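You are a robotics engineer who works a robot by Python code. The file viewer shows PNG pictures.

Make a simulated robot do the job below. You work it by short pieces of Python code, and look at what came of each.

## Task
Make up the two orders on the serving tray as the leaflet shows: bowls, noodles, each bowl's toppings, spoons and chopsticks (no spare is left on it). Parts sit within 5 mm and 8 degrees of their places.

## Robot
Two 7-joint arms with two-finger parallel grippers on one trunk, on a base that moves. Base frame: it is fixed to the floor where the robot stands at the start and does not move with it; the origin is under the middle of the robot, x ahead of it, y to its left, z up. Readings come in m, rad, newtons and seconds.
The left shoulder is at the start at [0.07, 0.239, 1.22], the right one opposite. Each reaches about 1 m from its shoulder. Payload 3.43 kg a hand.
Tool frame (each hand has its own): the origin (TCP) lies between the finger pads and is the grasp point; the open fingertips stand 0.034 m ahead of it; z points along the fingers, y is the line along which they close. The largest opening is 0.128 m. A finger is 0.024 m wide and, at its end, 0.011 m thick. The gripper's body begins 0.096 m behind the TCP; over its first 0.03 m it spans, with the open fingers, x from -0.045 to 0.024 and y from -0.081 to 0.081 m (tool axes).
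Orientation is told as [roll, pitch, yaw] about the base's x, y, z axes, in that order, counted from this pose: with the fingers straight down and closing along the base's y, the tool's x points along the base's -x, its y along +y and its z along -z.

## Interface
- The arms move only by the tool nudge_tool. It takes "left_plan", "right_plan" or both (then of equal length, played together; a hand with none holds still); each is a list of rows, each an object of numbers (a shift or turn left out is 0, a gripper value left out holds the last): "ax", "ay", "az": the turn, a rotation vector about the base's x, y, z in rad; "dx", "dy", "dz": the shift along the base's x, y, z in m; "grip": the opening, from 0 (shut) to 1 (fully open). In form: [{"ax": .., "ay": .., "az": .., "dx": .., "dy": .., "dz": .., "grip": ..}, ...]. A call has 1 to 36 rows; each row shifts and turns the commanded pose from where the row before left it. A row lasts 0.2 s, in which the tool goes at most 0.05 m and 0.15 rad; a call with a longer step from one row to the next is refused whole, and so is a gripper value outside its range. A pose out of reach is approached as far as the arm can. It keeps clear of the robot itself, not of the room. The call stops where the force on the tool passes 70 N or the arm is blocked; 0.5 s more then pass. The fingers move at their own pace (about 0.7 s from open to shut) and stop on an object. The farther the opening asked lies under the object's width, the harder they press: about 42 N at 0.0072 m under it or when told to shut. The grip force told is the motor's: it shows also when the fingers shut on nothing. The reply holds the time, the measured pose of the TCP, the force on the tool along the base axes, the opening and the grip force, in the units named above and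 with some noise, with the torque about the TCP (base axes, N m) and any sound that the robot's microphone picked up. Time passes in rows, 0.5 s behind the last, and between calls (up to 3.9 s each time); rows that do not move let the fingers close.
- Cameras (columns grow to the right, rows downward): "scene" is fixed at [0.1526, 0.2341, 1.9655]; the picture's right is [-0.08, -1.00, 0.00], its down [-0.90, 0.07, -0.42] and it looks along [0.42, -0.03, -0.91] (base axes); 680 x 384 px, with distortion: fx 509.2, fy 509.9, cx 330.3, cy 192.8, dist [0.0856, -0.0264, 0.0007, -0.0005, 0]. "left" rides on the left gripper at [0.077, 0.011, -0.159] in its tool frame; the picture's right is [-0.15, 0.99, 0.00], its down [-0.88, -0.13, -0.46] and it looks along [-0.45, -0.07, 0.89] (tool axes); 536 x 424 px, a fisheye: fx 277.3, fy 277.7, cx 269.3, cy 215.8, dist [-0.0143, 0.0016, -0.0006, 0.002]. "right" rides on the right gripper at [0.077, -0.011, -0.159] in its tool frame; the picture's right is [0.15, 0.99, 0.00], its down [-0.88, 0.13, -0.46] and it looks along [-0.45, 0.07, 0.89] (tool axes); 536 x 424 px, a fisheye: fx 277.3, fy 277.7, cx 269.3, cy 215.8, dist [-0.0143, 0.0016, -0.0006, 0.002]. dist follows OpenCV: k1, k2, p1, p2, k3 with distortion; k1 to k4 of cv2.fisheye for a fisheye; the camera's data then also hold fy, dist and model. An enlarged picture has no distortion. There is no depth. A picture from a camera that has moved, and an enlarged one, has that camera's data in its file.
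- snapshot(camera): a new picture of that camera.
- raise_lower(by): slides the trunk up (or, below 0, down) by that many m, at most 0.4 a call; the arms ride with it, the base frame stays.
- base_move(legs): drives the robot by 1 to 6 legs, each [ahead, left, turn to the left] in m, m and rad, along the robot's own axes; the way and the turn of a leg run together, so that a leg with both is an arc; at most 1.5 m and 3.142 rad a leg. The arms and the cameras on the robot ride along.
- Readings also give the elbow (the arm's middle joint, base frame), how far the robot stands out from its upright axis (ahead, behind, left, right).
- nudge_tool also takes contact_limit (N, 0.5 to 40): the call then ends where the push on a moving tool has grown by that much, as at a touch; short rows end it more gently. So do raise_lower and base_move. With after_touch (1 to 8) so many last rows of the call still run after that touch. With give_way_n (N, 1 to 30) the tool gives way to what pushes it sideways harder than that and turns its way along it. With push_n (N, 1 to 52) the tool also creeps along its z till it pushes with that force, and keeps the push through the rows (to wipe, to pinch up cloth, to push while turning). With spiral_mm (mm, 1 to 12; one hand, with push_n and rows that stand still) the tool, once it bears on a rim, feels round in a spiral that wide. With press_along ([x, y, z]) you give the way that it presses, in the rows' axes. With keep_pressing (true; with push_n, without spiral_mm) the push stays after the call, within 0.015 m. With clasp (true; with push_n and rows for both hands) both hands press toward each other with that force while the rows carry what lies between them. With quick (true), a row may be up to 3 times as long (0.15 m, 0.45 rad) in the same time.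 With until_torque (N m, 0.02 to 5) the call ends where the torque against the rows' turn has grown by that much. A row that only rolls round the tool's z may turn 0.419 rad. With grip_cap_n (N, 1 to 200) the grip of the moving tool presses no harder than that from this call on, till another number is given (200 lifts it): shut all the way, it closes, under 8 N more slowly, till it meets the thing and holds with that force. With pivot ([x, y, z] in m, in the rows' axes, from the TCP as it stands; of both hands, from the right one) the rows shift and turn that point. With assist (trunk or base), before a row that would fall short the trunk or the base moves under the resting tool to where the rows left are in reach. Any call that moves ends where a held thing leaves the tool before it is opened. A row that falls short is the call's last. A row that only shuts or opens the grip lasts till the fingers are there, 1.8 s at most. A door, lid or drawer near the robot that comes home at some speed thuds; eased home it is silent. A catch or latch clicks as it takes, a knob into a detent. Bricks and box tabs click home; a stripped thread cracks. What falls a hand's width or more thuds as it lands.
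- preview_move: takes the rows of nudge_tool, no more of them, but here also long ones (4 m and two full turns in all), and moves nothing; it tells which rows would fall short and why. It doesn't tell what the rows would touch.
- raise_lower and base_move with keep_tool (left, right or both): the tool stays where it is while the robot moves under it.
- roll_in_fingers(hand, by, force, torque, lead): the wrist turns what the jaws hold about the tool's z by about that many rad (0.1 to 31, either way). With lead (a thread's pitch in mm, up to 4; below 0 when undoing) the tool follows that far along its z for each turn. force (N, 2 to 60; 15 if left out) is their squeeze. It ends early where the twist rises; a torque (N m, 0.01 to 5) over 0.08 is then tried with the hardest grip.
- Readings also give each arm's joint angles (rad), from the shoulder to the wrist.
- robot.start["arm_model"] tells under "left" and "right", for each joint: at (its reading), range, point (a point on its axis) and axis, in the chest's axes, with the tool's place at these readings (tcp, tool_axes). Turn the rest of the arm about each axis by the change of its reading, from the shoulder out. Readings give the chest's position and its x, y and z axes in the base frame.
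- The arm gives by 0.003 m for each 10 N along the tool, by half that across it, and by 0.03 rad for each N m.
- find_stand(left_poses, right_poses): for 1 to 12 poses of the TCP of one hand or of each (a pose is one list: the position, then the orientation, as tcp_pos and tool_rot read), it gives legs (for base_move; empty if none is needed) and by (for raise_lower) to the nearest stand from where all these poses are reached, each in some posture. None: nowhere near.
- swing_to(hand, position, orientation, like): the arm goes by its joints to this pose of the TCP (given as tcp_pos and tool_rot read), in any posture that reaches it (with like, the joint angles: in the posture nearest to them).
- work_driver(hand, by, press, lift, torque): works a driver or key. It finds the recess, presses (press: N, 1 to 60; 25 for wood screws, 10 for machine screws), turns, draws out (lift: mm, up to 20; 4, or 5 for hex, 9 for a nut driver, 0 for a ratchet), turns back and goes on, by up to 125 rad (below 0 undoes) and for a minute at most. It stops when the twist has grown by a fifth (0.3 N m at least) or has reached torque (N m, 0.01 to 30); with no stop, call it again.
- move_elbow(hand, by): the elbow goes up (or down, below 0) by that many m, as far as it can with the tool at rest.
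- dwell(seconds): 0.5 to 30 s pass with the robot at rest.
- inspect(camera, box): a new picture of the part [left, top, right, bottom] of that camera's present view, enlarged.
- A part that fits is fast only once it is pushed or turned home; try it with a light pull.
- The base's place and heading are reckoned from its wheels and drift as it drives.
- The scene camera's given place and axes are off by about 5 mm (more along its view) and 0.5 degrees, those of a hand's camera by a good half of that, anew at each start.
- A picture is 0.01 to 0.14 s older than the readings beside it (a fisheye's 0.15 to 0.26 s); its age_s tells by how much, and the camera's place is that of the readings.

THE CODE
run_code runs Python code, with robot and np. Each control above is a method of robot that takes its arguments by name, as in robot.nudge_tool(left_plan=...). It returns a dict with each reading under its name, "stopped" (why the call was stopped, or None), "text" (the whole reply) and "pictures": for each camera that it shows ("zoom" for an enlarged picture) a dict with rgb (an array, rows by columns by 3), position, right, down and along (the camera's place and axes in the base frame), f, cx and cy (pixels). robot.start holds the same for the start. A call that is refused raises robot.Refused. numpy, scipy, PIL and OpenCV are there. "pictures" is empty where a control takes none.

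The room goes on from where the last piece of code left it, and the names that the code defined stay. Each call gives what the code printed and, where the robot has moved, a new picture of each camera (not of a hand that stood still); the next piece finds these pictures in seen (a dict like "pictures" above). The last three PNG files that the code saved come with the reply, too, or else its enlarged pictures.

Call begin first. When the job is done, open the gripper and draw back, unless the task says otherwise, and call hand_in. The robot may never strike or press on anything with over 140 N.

Request:
begin()

```text
The code runs in /workdir/runs/start0.
time: 0.0
left_tcp_pos: [0.5325, 0.3476, 1.1125]
left_tool_rot: [0.0, 0.003, 0.002]
left_ft_force: [-0.7, 0.1, 0.2]
left_ft_torque: [-0.02, -0.02, -0.01]
left_opening: 0.128
left_gripper_force: 0.0
left_joint angles: [1.517, 1.0, -1.115, 1.951, -1.443, 1.958, -2.171]
left_elbow: [0.3271, 0.5834, 1.2198]
right_tcp_pos: [0.4917, -0.1754, 1.0935]
right_tool_rot: [-0.001, 0.002, 0.0]
right_ft_force: [1.0, -0.6, 0.5]
right_ft_torque: [0.02, 0.0, -0.03]
right_opening: 0.1281
right_gripper_force: 0.0
right_joint angles: [1.85, 0.735, -1.592, 2.129, -1.311, 1.602, -1.745]
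right_elbow: [0.3947, -0.504, 1.3127]
trunk travel left (down, up): [-0.7, 0.24]
robot x, y, heading: [-0.0005, -0.0023, 0.002]
stands out: [0.589, 0.299, 0.668, 0.571]
chest position: [0.0053, 0.0014, 1.2207]
chest axes: [[1.0, 0.0, -0.0039], [0.0, 1.0, -0.0006], [0.0039, 0.0006, 1.0]]
at 0 s; pictures: scene, right, left
```

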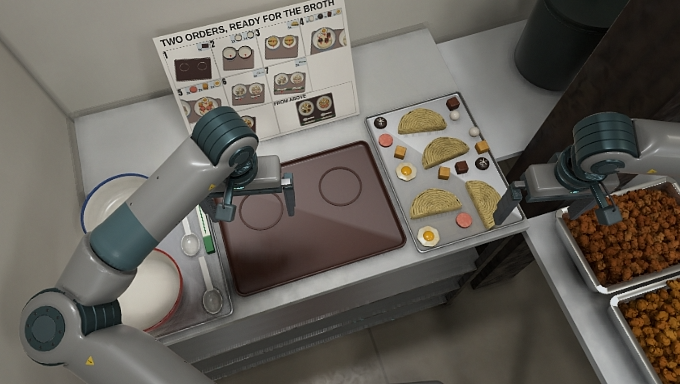

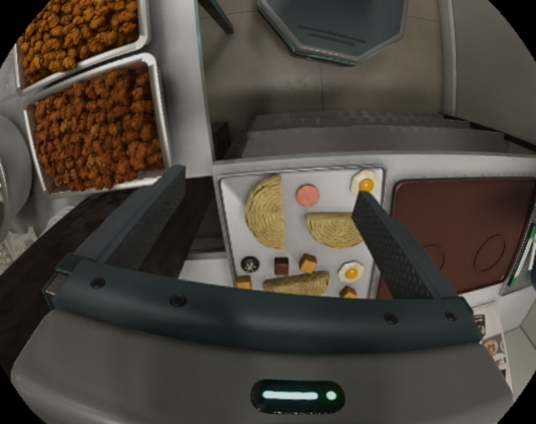

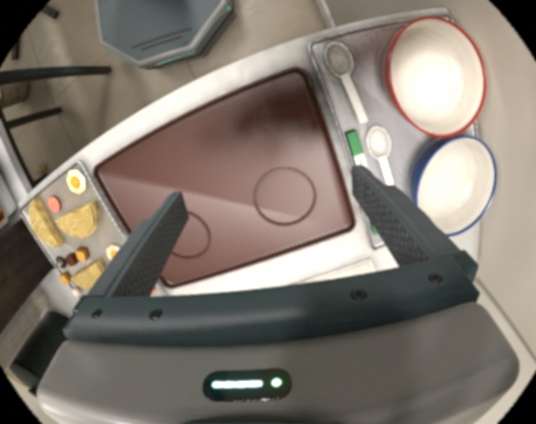

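```python
import numpy as np, cv2, json
from PIL import Image
print(robot.start.keys())
for k,v in robot.start['pictures'].items():
    print(k,{a:(b if a!='rgb' else b.shape) for a,b in v.items()})
print(robot.start['arm_model'])
r=robot.inspect(camera='scene',box=[145,0,375,140])
print(r['text'])
print({a:(b if a!='rgb' else b.shape) for a,b in r['pictures']['zoom'].items()})
```

```text
dict_keys(['stopped', 'text', 'time', 'left_tcp_pos', 'left_tool_rot', 'left_ft_force', 'left_ft_torque', 'left_opening', 'left_gripper_force', 'left_joint angles', 'left_elbow', 'right_tcp_pos', 'right_tool_rot', 'right_ft_force', 'right_ft_torque', 'right_opening', 'right_gripper_force', 'right_joint angles', 'right_elbow', 'trunk travel left (down, up)', 'robot x, y, heading', 'stands out', 'chest position', 'chest axes', 'pictures', 'arm_model'])
scene {'position': array([0.1526, 0.2341, 1.9655]), 'right': array([-0.082 , -0.9966,  0.    ]), 'down': array([-0.9043,  0.0744, -0.4203]), 'along': array([ 0.4189, -0.0345, -0.9074]), 'f': 509.2, 'cx': 330.3, 'cy': 192.8, 'fy': 509.9, 'dist': array([ 0.0856, -0.0264,  0.0007, -0.0005,  0.    ]), 'model': 'radial', 'age_s': 0.099, 'rgb': (384, 680, 3)}
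right {'position': array([ 0.4137, -0.1887,  1.2524]), 'right': array([-0.1453,  0.9894, -0.001 ]), 'down': array([0.8806, 0.1298, 0.4557]), 'along': array([ 0.4509,  0.0654, -0.8901]), 'f': 277.3, 'cx': 269.3, 'cy': 215.8, 'fy': 277.7, 'dist': array([-0.0143,  0.0016, -0.0006,  0.002 ]), 'model': 'fisheye', 'age_s': 0.22, 'rgb': (424, 536, 3)}
left {'position': array([0.4564, 0.3588, 1.2737]), 'right': array([ 1.461e-01,  9.892e-01, -6.000e-04]), 'down': array([ 0.8816, -0.1298,  0.4537]), 'along': array([ 0.4488, -0.0668, -0.8911]), 'f': 277.3, 'cx': 269.3, 'cy': 215.8, 'fy': 277.7, 'dist': array([-0.0143,  0.0016, -0.0006,  0.002 ]), 'model': 'fisheye', 'age_s': 0.161, 'rgb': (424, 536, 3)}
{'left': {'at': [1.51634, 1.00007, -1.11596, 1.95198, -1.44269, 1.95878, -2.17084], 'range': [[-1.15192, 2.96706], [-0.40143, 2.56563], [-2.56563, 2.56563], [0.03491, 2.51327], [-2.86234, 2.86234], [-2.00713, 2.00713], [-3.00197, 3.00197]], 'point': [[0.0653, 0.1626, 0.0007], [0.0653, 0.2388, 0.0007], [0.1346, 0.3469, -0.0027], [0.3218, 0.5834, 0.0023], [0.4037, 0.5208, 0.0474], [0.5229, 0.346, 0.1347], [0.5232, 0.346, 0.0797]], 'axis': [[0.0, -1.0, -0.0006], [0.0506, -0.0006, 0.9987], [-0.5395, -0.8416, 0.0269], [0.3237, -0.2368, -0.916], [-0.5208, 0.7637, -0.3815], [0.8248, 0.5654, 0.0059], [-0.0067, -0.0006, 1.0]], 'slides': [False, False, False, False, False, False, False], 'tcp': [0.5245, 0.3461, -0.1013], 'tool_axes': [[-1.0, -0.0008, -0.0067], [-0.0008, 1.0, 0.0006], [0.0067, 0.0006, -1.0]]}, 'right': {'at': [1.84953, 0.73513, -1.59209, 2.12878, -1.31057, 1.60151, -1.74603], 'range': [[-1.15192, 2.96706], [-0.40143, 2.56563], [-2.56563, 2.56563], [0.03491, 2.51327], [-2.86234, 2.86234], [-2.00713, 2.00713], [-3.00197, 3.00197]], 'point': [[0.0653, -0.164, 0.0005], [0.0653, -0.2401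, 0.0005], [0.1568, -0.3263, 0.027], [0.3917, -0.5033, 0.0944], [0.4414, -0.403, 0.1064], [0.4812, -0.1778, 0.1138], [0.4816, -0.1777, 0.0588]], 'axis': [[0.0, -1.0, -0.0006], [0.2788, 0.0005, -0.9604], [0.7124, -0.6708, 0.2064], [-0.265, 0.0152, 0.9641], [0.1741, 0.9842, 0.0323], [-0.9847, 0.1743, -0.0065], [0.0067, 0.0005, -1.0]], 'slides': [False, False, False, False, False, False, False], 'tcp': [0.4828, -0.1776, -0.1222], 'tool_axes': [[-1.0, 0.0, -0.0067], [0.0, 1.0, 0.0005], [0.0067, 0.0005, -1.0]]}}
2.78 times; it has an f, cx and cy of its own
{'position': array([0.1526, 0.2341, 1.9655]), 'right': array([-0.082 , -0.9966,  0.    ]), 'down': array([-0.9043,  0.0744, -0.4203]), 'along': array([ 0.4189, -0.0345, -0.9074]), 'f': 1418.1, 'cx': 532.7, 'cy': 530.2, 'age_s': 0.099, 'rgb': (385, 680, 3)}
at 0 s; pictures: 002_zoom.png
```

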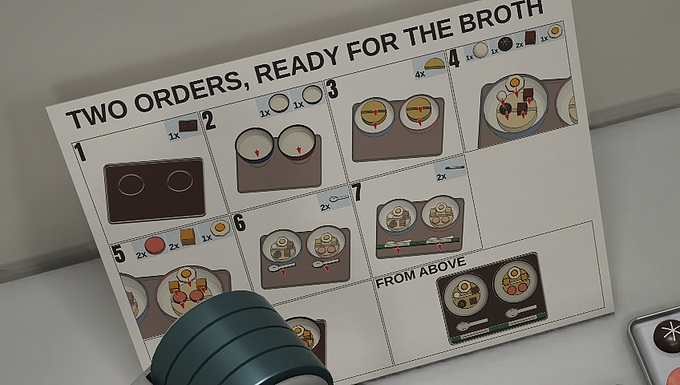

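```python
def save(p,name,scale=1):
    im=Image.fromarray(p['rgb'] if isinstance(p,dict) else p)
    if scale!=1: im=im.resize((int(im.width*scale),int(im.height*scale)),Image.BICUBIC)
    im.save(name)
Z={}
def zoom(cam,box,name=None,scale=1):
    r=robot.inspect(camera=cam,box=[int(b) for b in box])
    p=r['pictures']['zoom']
    if name:
        save(p,name+'.png',scale); Z[name]=p
    return p
p=zoom('scene',[295,0,355,56],'a',2);print(p['rgb'].shape,p['f'])
p=zoom('scene',[178,74,238,130],'b',2)
p=zoom('scene',[280,80,355,130],'c',2)
```

```text
(385, 680, 3) 3583.6
at 0 s; pictures: a.png, b.png, c.png
```

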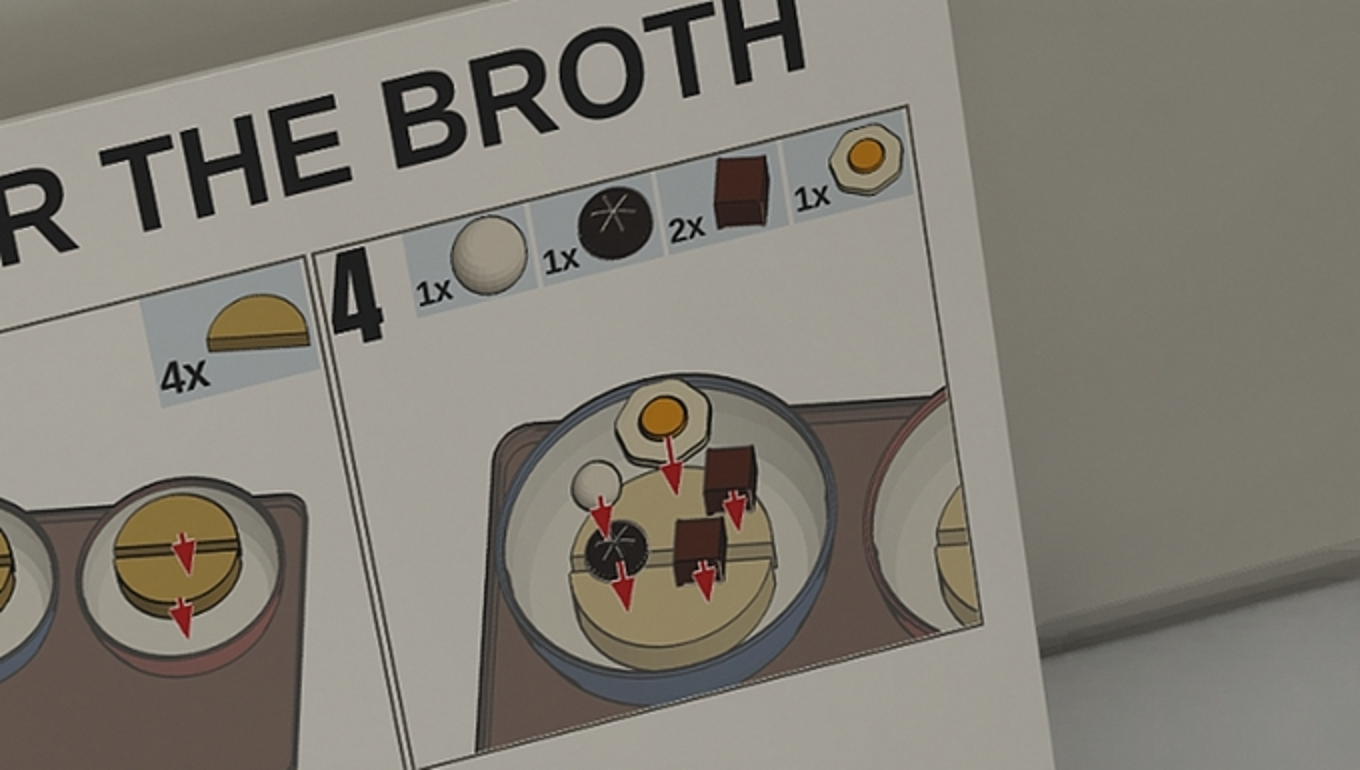

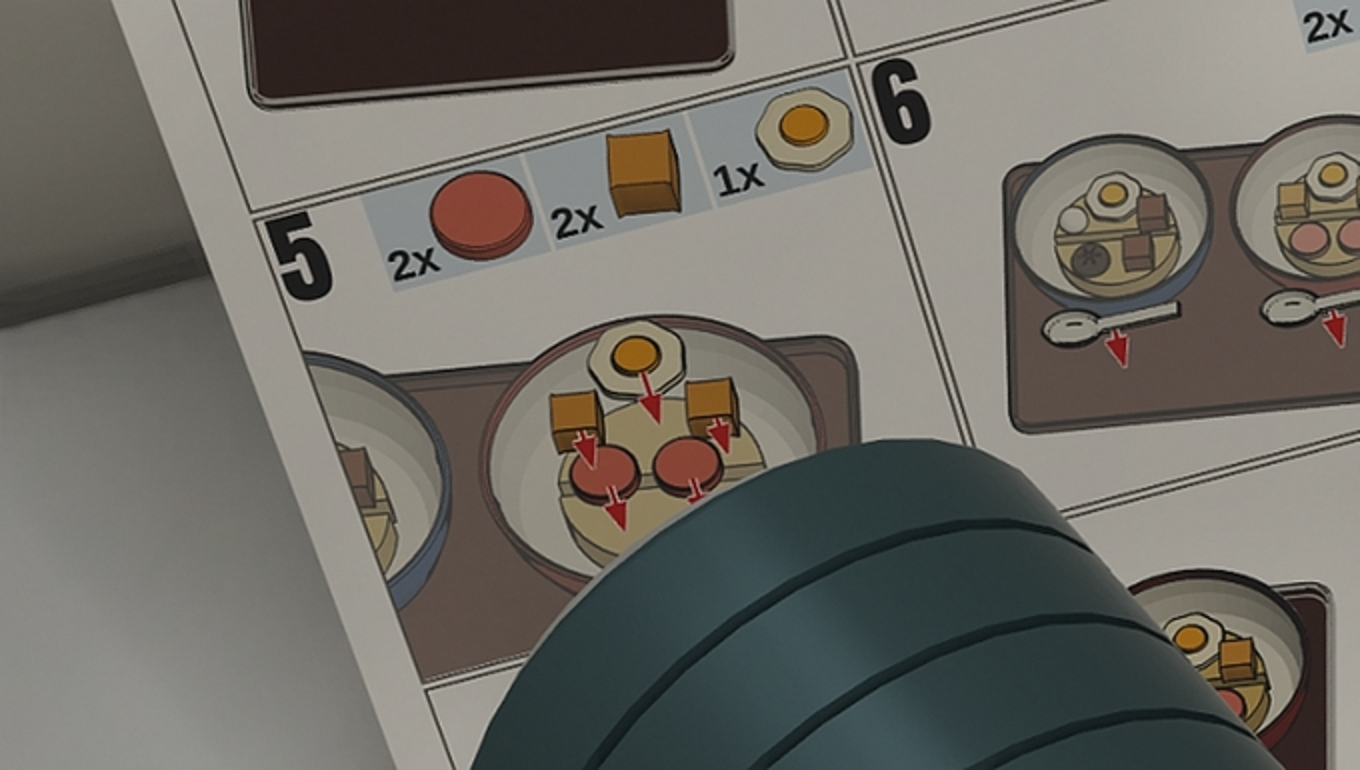

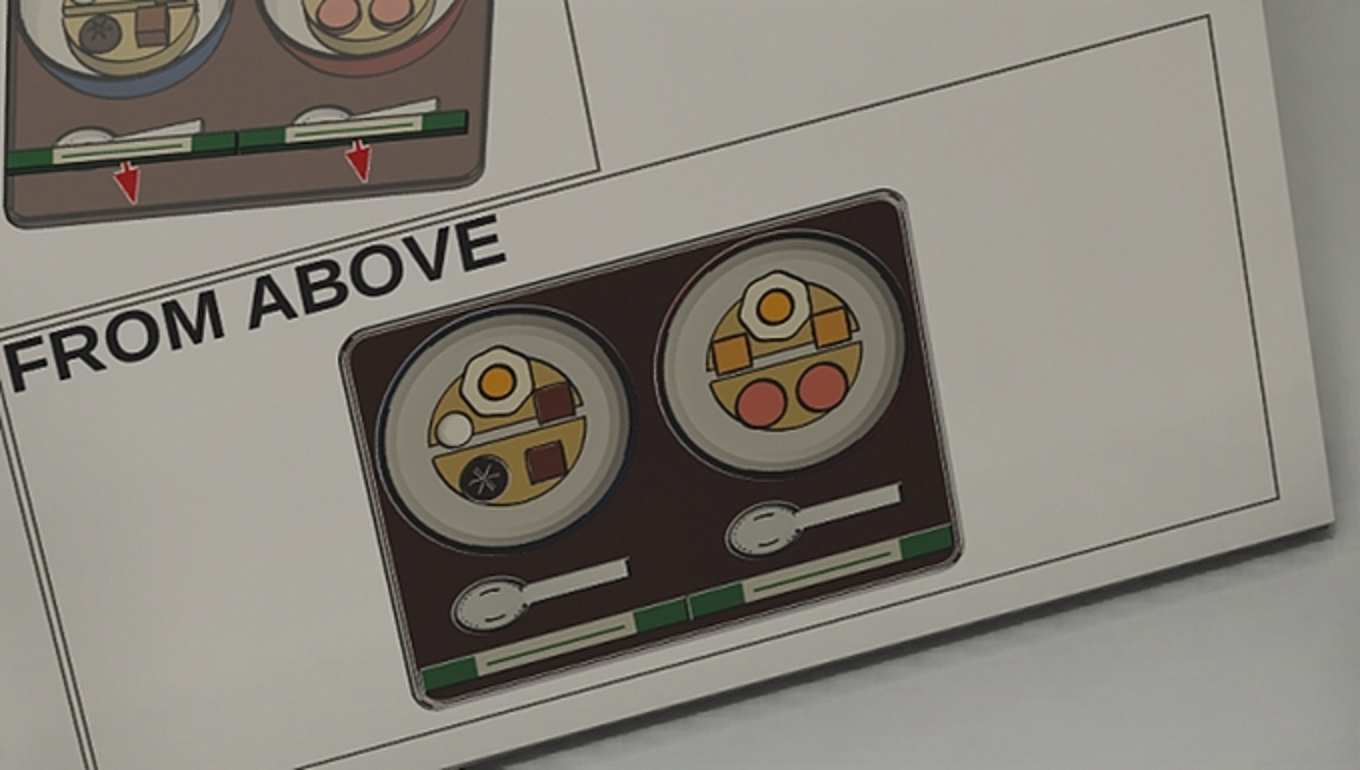

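```python
from scipy.spatial.transform import Rotation as Rot
def camR(p): return np.array([p['right'],p['down'],p['along']],float)
def Kmat(p): return np.array([[p['f'],0,p['cx']],[0,p.get('fy',p['f']),p['cy']],[0,0,1.]])
def rays(p,uv):
    uv=np.array(uv,float).reshape(-1,1,2); m=p.get('model')
    if m=='fisheye': n=cv2.fisheye.undistortPoints(uv,Kmat(p),np.array(p['dist'],float))
    elif m=='radial': n=cv2.undistortPoints(uv,Kmat(p),np.array(p['dist'],float))
    else: n=(uv-[p['cx'],p['cy']])/p['f']
    n=n.reshape(-1,2); d=np.c_[n,np.ones(len(n))]@camR(p)
    return d/np.linalg.norm(d,axis=1,keepdims=True)
def onz(p,uv,z):
    d=rays(p,uv); o=np.array(p['position']); t=(z-o[2])/d[:,2]
    return o+d*t[:,None]
def proj(p,X):
    X=np.array(X,float).reshape(-1,3); c=(X-p['position'])@camR(p).T; m=p.get('model')
    if m=='fisheye':
        r=np.hypot(c[:,0],c[:,1]); th=np.arctan2(r,c[:,2]); k=p['dist']
        td=th*(1+k[0]*th**2+k[1]*th**4+k[2]*th**6+k[3]*th**8); s=td/np.maximum(r,1e-12)
        return np.c_[c[:,0]*s*p['f']+p['cx'],c[:,1]*s*p['fy']+p['cy']]
    x=c[:,0]/c[:,2];y=c[:,1]/c[:,2]
    if m=='radial':
        k1,k2,p1,p2,k3=p['dist']; r2=x*x+y*y; g=1+k1*r2+k2*r2**2+k3*r2**3
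        x,y=x*g+2*p1*x*y+p2*(r2+2*x*x), y*g+p1*(r2+2*y*y)+2*p2*x*y
    return np.c_[x*p['f']+p['cx'],y*p.get('fy',p['f'])+p['cy']]
def tri(obs):
    A=np.zeros((3,3));b=np.zeros(3);L=[]
    for p,uv in obs:
        d=rays(p,uv)[0];M=np.eye(3)-np.outer(d,d);A+=M;b+=M@p['position'];L.append((M,p['position']))
    X=np.linalg.solve(A,b)
    return X,[float(np.linalg.norm(M@(X-o))) for M,o in L]
np.set_printoptions(precision=4,suppress=True,linewidth=160)
S0=robot.start['pictures']
print(tri([(S0['scene'],(429,236)),(S0['right'],(366,184)),(S0['left'],(76,182))]))
print(tri([(S0['scene'],(464,219)),(S0['right'],(307,195)),(S0['left'],(54,204))]))
print(tri([(S0['scene'],(262,210)),(S0['left'],(284,195))]))
print(tri([(S0['scene'],(340,186)),(S0['left'],(187,233))]))
p=zoom('scene',[350,85,540,260],'a',2)
p=zoom('scene',[60,160,260,350],'b',2)
```

```text
(array([ 0.5354, -0.0213,  0.865 ]), [0.0026252972152602454, 0.002535545894858738, 0.003611535135683295])
(array([ 0.569 , -0.1093,  0.8639]), [0.0015728519535475232, 0.002245926416991454, 0.001821576254883434])
(array([0.635 , 0.3567, 0.8516]), [0.0004320137849439038, 0.0004320137849442205])
(array([0.6913, 0.1657, 0.834 ]), [4.008421624070173e-05, 4.00842162406905e-05])
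at 0 s; pictures: a.png, b.png
```

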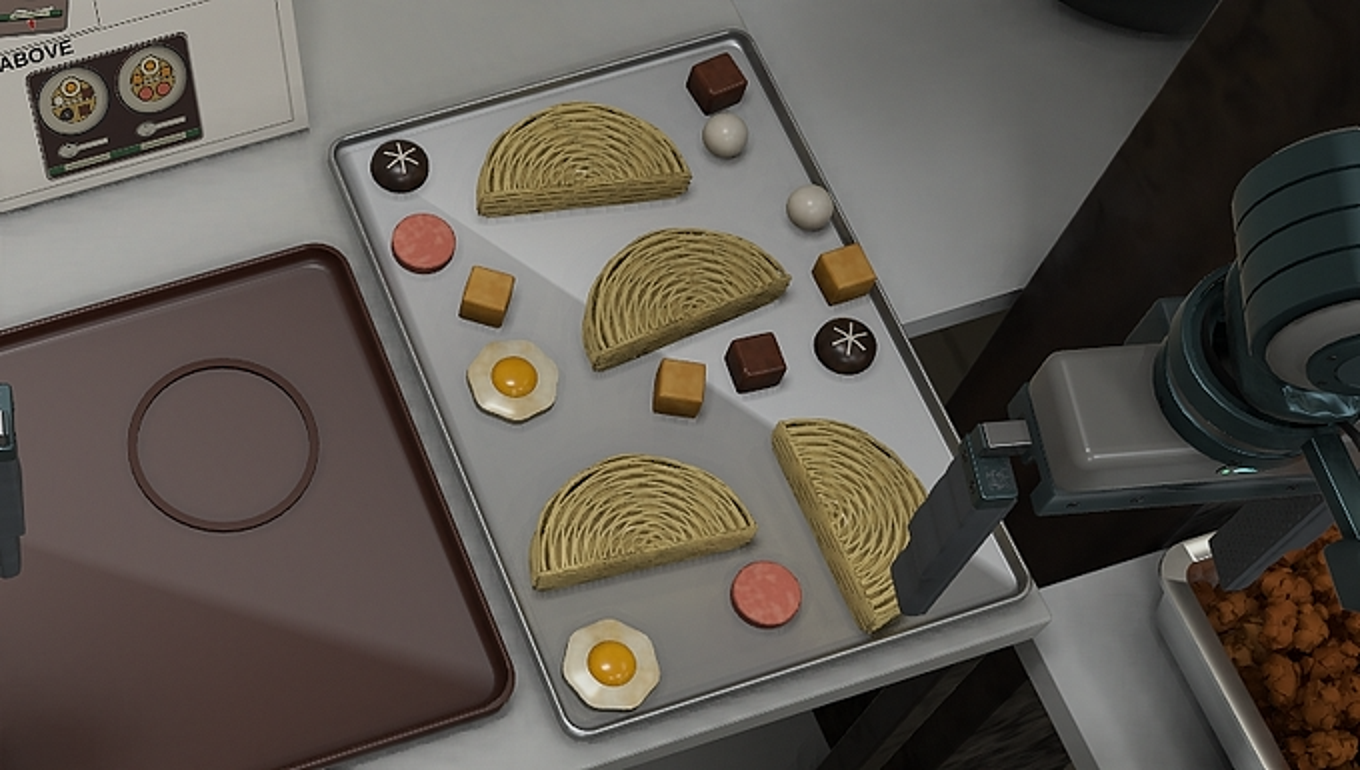

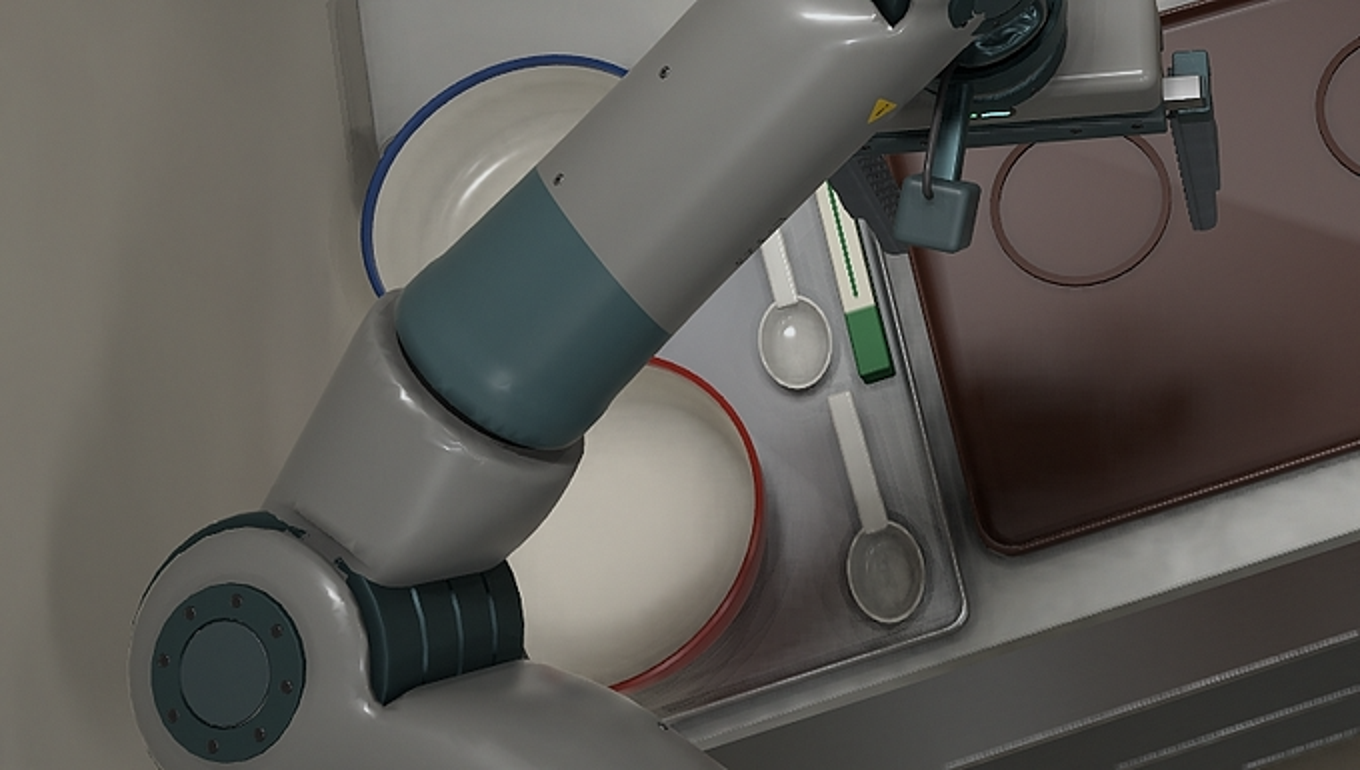

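```python
s=S0['scene']
for n,uv in dict(backleft=(75,119),left2=(80,200),backright=(432,32),frontright=(527,226),frontleft=(160,345),tray_fl=(240,296),tray_fr=(408,245),tray_br=(366,139),leaf_br=(359,113),part1=(497,160),part2=(505,178),part3=(520,205),part4=(530,133)).items():
    print(n,onz(s,uv,0.85))
p=zoom('scene',[400,0,680,300],'a',2)
p=zoom('right',[0,60,300,330],'b',2)
p=zoom('left',[280,0,536,260],'c',2)
```

```text
backleft [[0.9257 0.8187 0.85  ]]
left2 [[0.6975 0.7803 0.85  ]]
backright [[ 1.137 -0.132  0.85 ]]
frontright [[ 0.546  -0.2556  0.85  ]]
frontleft [[0.3479 0.5752 0.85  ]]
tray_fl [[0.4355 0.4096 0.85  ]]
tray_fr [[0.5213 0.0245 0.85  ]]
tray_br [[0.8098 0.0892 0.85  ]]
leaf_br [[0.8888 0.0987 0.85  ]]
part1 [[ 0.7227 -0.2255  0.85  ]]
part2 [[ 0.6723 -0.2338  0.85  ]]
part3 [[ 0.5993 -0.2525  0.85  ]]
part4 [[ 0.7917 -0.3234  0.85  ]]
at 0 s; pictures: a.png, b.png, c.png
```

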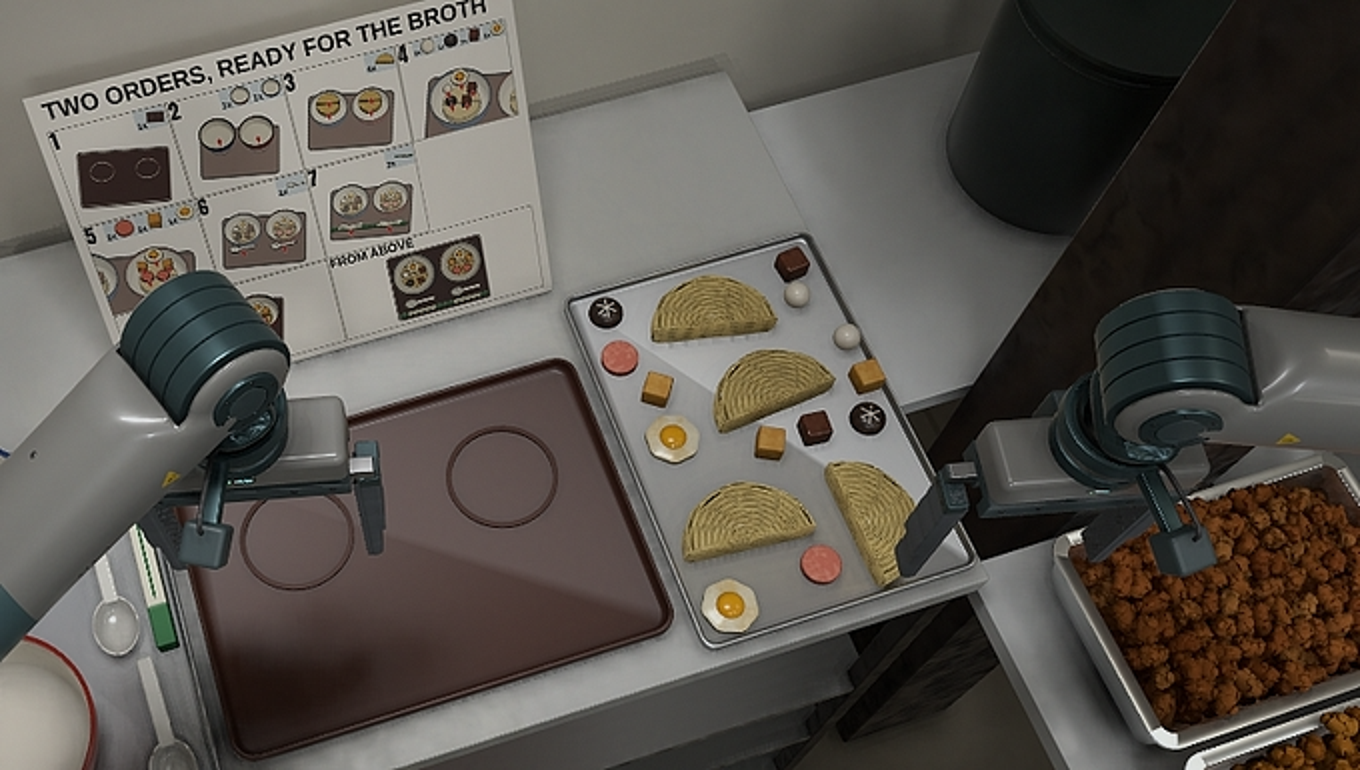

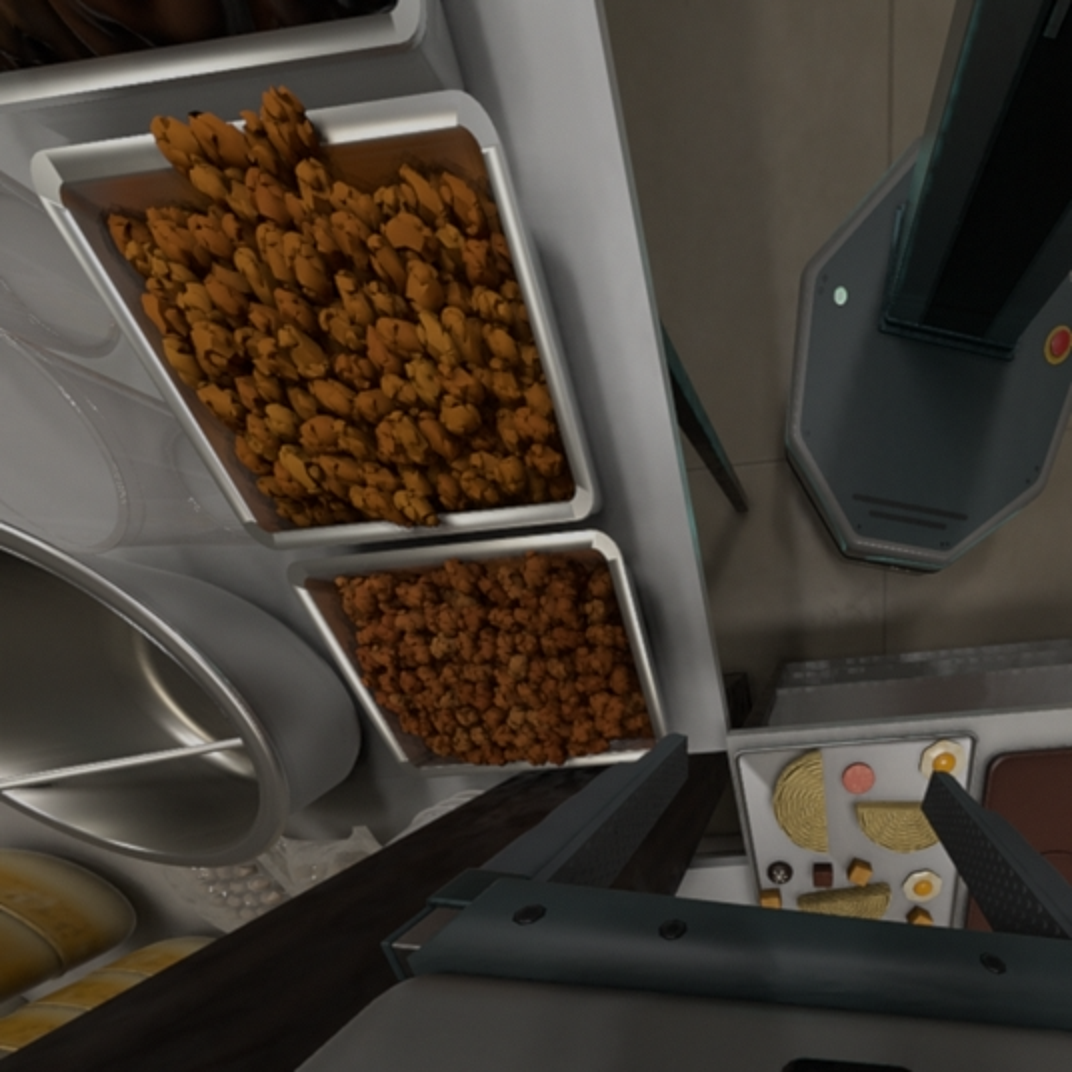

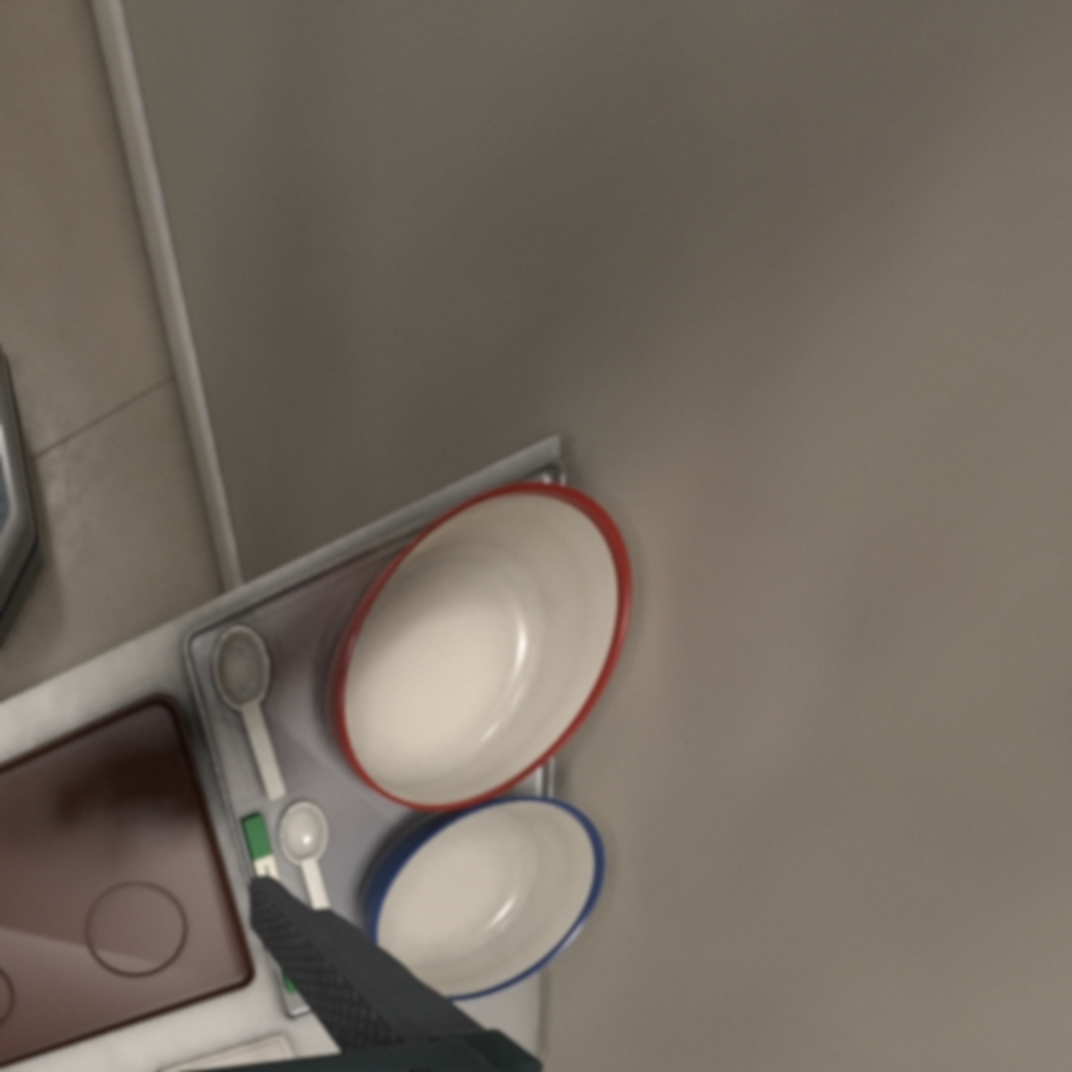

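```python
c=Z['c']
P=onz(c,np.array([(90,0),(228,590)])/2,0.0);print(P)
th=np.arctan2(*(P[1]-P[0])[[1,0]]);print(np.degrees(th))
TH=np.radians(12.3)
U=np.array([np.cos(TH),np.sin(TH),0]);V=np.array([-np.sin(TH),np.cos(TH),0])
def uv_(X): X=np.array(X);return np.stack([X@U,X@V,X[...,2]],-1)
print(uv_(P))
print(uv_(onz(c,np.array([(560,437),(545,1040),(0,700)])/2,0.85)))
print('elbow',uv_(robot.start['left_elbow']),uv_(robot.start['right_elbow']))
# post
a=Z['a'];b=Z['b']
print(uv_(onz(a,np.array([(845,740),(810,750),(975,590),(1000,665)])/2,0.0)))
for z in (0.85,1.1,1.3): print(z,uv_(onz(a,np.array([(1232,0),(975,388)])/2,z)),uv_(onz(b,np.array([(0,1050),(500,785)])/2,z)))
AM=robot.start['arm_model']
def fk(hand,q):
    m=AM[hand];R=np.eye(3);t=np.zeros(3);pts=[]
    for i in range(7):
        p=np.array(m['point'][i]);ax=np.array(m['axis'][i]);ax=ax/np.linalg.norm(ax)
        pts.append(R@p+t)
        Ri=Rot.from_rotvec(ax*(q[i]-m['at'][i])).as_matrix()
        t=t+R@(p-Ri@p);R=R@Ri
    return R@np.array(m['tcp'])+t,R@np.array(m['tool_axes']).T,np.array(pts)
print(fk('left',robot.start['left_joint angles']))
```

```text
[[-0.5331  0.4729  0.    ]
 [ 0.2125  0.6611  0.    ]]
14.16470640081203
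[[-0.4202  0.5756  0.    ]
 [ 0.3485  0.6006  0.    ]]
[[0.4641 0.5947 0.85  ]
 [0.9995 0.6141 0.85  ]
 [0.468  0.1772 0.85  ]]
elbow [0.4439 0.5003 1.2198] [ 0.2783 -0.5765  1.3127]
[[ 0.5148 -0.4823  0.    ]
 [ 0.5161 -0.4258  0.    ]
 [ 0.6769 -0.777  -0.    ]
 [ 0.5531 -0.7591  0.    ]]
0.85 [[ 1.0294 -0.9468  0.85  ]
 [ 0.6595 -0.4485  0.85  ]] [[ 0.9656 -1.776   0.85  ]
 [ 0.518  -0.6423  0.85  ]]
1.1 [[ 0.8433 -0.6906  1.1   ]
 [ 0.5563 -0.304   1.1   ]] [[ 0.5919 -0.8419  1.1   ]
 [ 0.4223 -0.4125  1.1   ]]
1.3 [[ 0.6944 -0.4857  1.3   ]
 [ 0.4737 -0.1884  1.3   ]] [[ 0.2928 -0.0947  1.3   ]
 [ 0.3458 -0.2288  1.3   ]]
(array([ 0.525 ,  0.3461, -0.1007]), array([[-1.    , -0.0016,  0.0086],
       [-0.0016,  1.    , -0.0007],
       [-0.0086, -0.0007, -1.    ]]), array([[ 0.0653,  0.1626,  0.0007],
       [ 0.0653,  0.2388,  0.0007],
       [ 0.1346,  0.3469, -0.0027],
       [ 0.3218,  0.5834,  0.0025],
       [ 0.4037,  0.5209,  0.0478],
       [ 0.523 ,  0.3463,  0.1353],
       [ 0.5234,  0.3462,  0.0803]]))
at 0 s; pictures: none, as the robot has not moved
```

```python
import time
ST=dict(robot.start)
R0=np.diag([-1.,1,-1])
def Rtool(rpy): return Rot.from_euler('xyz',rpy).as_matrix()@R0
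def upd(r):
    for k,v in r.items():
        if k not in('pictures',): ST[k]=v
    return r
def show(h=None):
    for hand in ([h] if h else ['left','right']):
        print(hand,'tcp',np.array(ST[hand+'_tcp_pos']),'uv',uv_(ST[hand+'_tcp_pos'])[:2],'rot',np.array(ST[hand+'_tool_rot']),'F',ST[hand+'_ft_force'],'op',ST[hand+'_opening'],ST[hand+'_gripper_force'],'elbow uv',uv_(ST[hand+'_elbow']),'q',ST[hand+'_joint angles'],'stop',ST['stopped'])
r=upd(robot.nudge_tool(left_plan=[dict(dy=-0.02)]*2));show('left');print(r['text'])
r=upd(robot.nudge_tool(left_plan=[dict(dy=-0.025)]*2));show('left')
```

```text
left tcp [0.5329 0.3068 1.1139] uv [0.586  0.1862] rot [0.    0.003 0.003] F [0.0, 0.1, -0.2] op 0.128 0.2 elbow uv [0.459  0.4848 1.2427] q [1.607, 0.949, -1.248, 1.983, -1.407, 1.883, -2.079] stop None
time: 1.1
left_tcp_pos: [0.5329, 0.3068, 1.1139]
left_tool_rot: [0.0, 0.003, 0.003]
left_ft_force: [0.0, 0.1, -0.2]
left_ft_torque: [0.01, 0.0, -0.03]
left_opening: 0.128
left_gripper_force: 0.2
left_joint angles: [1.607, 0.949, -1.248, 1.983, -1.407, 1.883, -2.079]
left_elbow: [0.3452, 0.5715, 1.2427]
right_tcp_pos: [0.4917, -0.1757, 1.0938]
right_tool_rot: [-0.002, 0.002, 0.0]
right_ft_force: [0.6, -0.1, 0.0]
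right_ft_torque: [-0.04, 0.0, -0.05]
right_opening: 0.1281
right_gripper_force: 0.0
right_joint angles: [1.845, 0.737, -1.593, 2.131, -1.316, 1.6, -1.745]
right_elbow: [0.3962, -0.5042, 1.3151]
left joints allow a turn about the tool's z of: [0.873, -5.061]
trunk travel left (down, up): [-0.7, 0.24]
robot x, y, heading: [-0.0005, -0.0023, 0.002]
stands out: [0.586, 0.299, 0.65, 0.571]
chest position: [0.0048, -0.0002, 1.222]
chest axes: [[1.0, 0.0001, -0.0039], [-0.0001, 1.0, -0.0006], [0.0039, 0.0006, 1.0]]
left tcp [0.5322 0.2557 1.1151] uv [0.5745 0.1365] rot [-0.002  0.003  0.003] F [-0.3, -0.1, -0.5] op 0.128 0.0 elbow uv [0.474  0.4524 1.2765] q [1.752, 0.862, -1.421, 1.991, -1.342, 1.78, -1.979] stop None
at 3 s; pictures: scene, left
```

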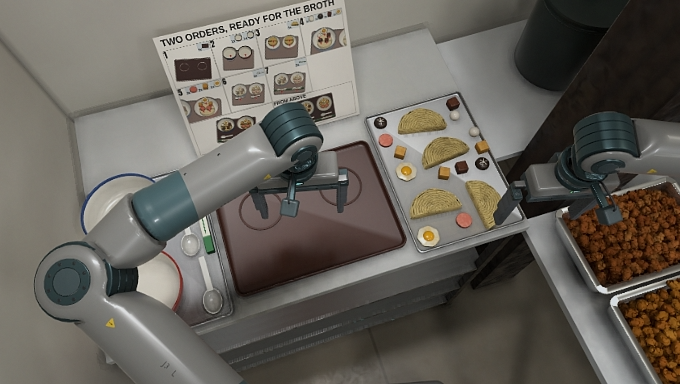

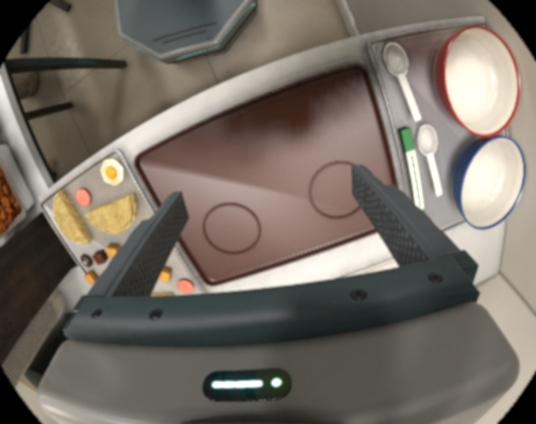

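```python
p=zoom('left',[360,20,536,240],'a',2)
p=zoom('scene',[190,95,290,155],'b',2)
p=zoom('scene',[140,200,280,330],'c',2)
```

```text
at 3 s; pictures: a.png, b.png, c.png
```

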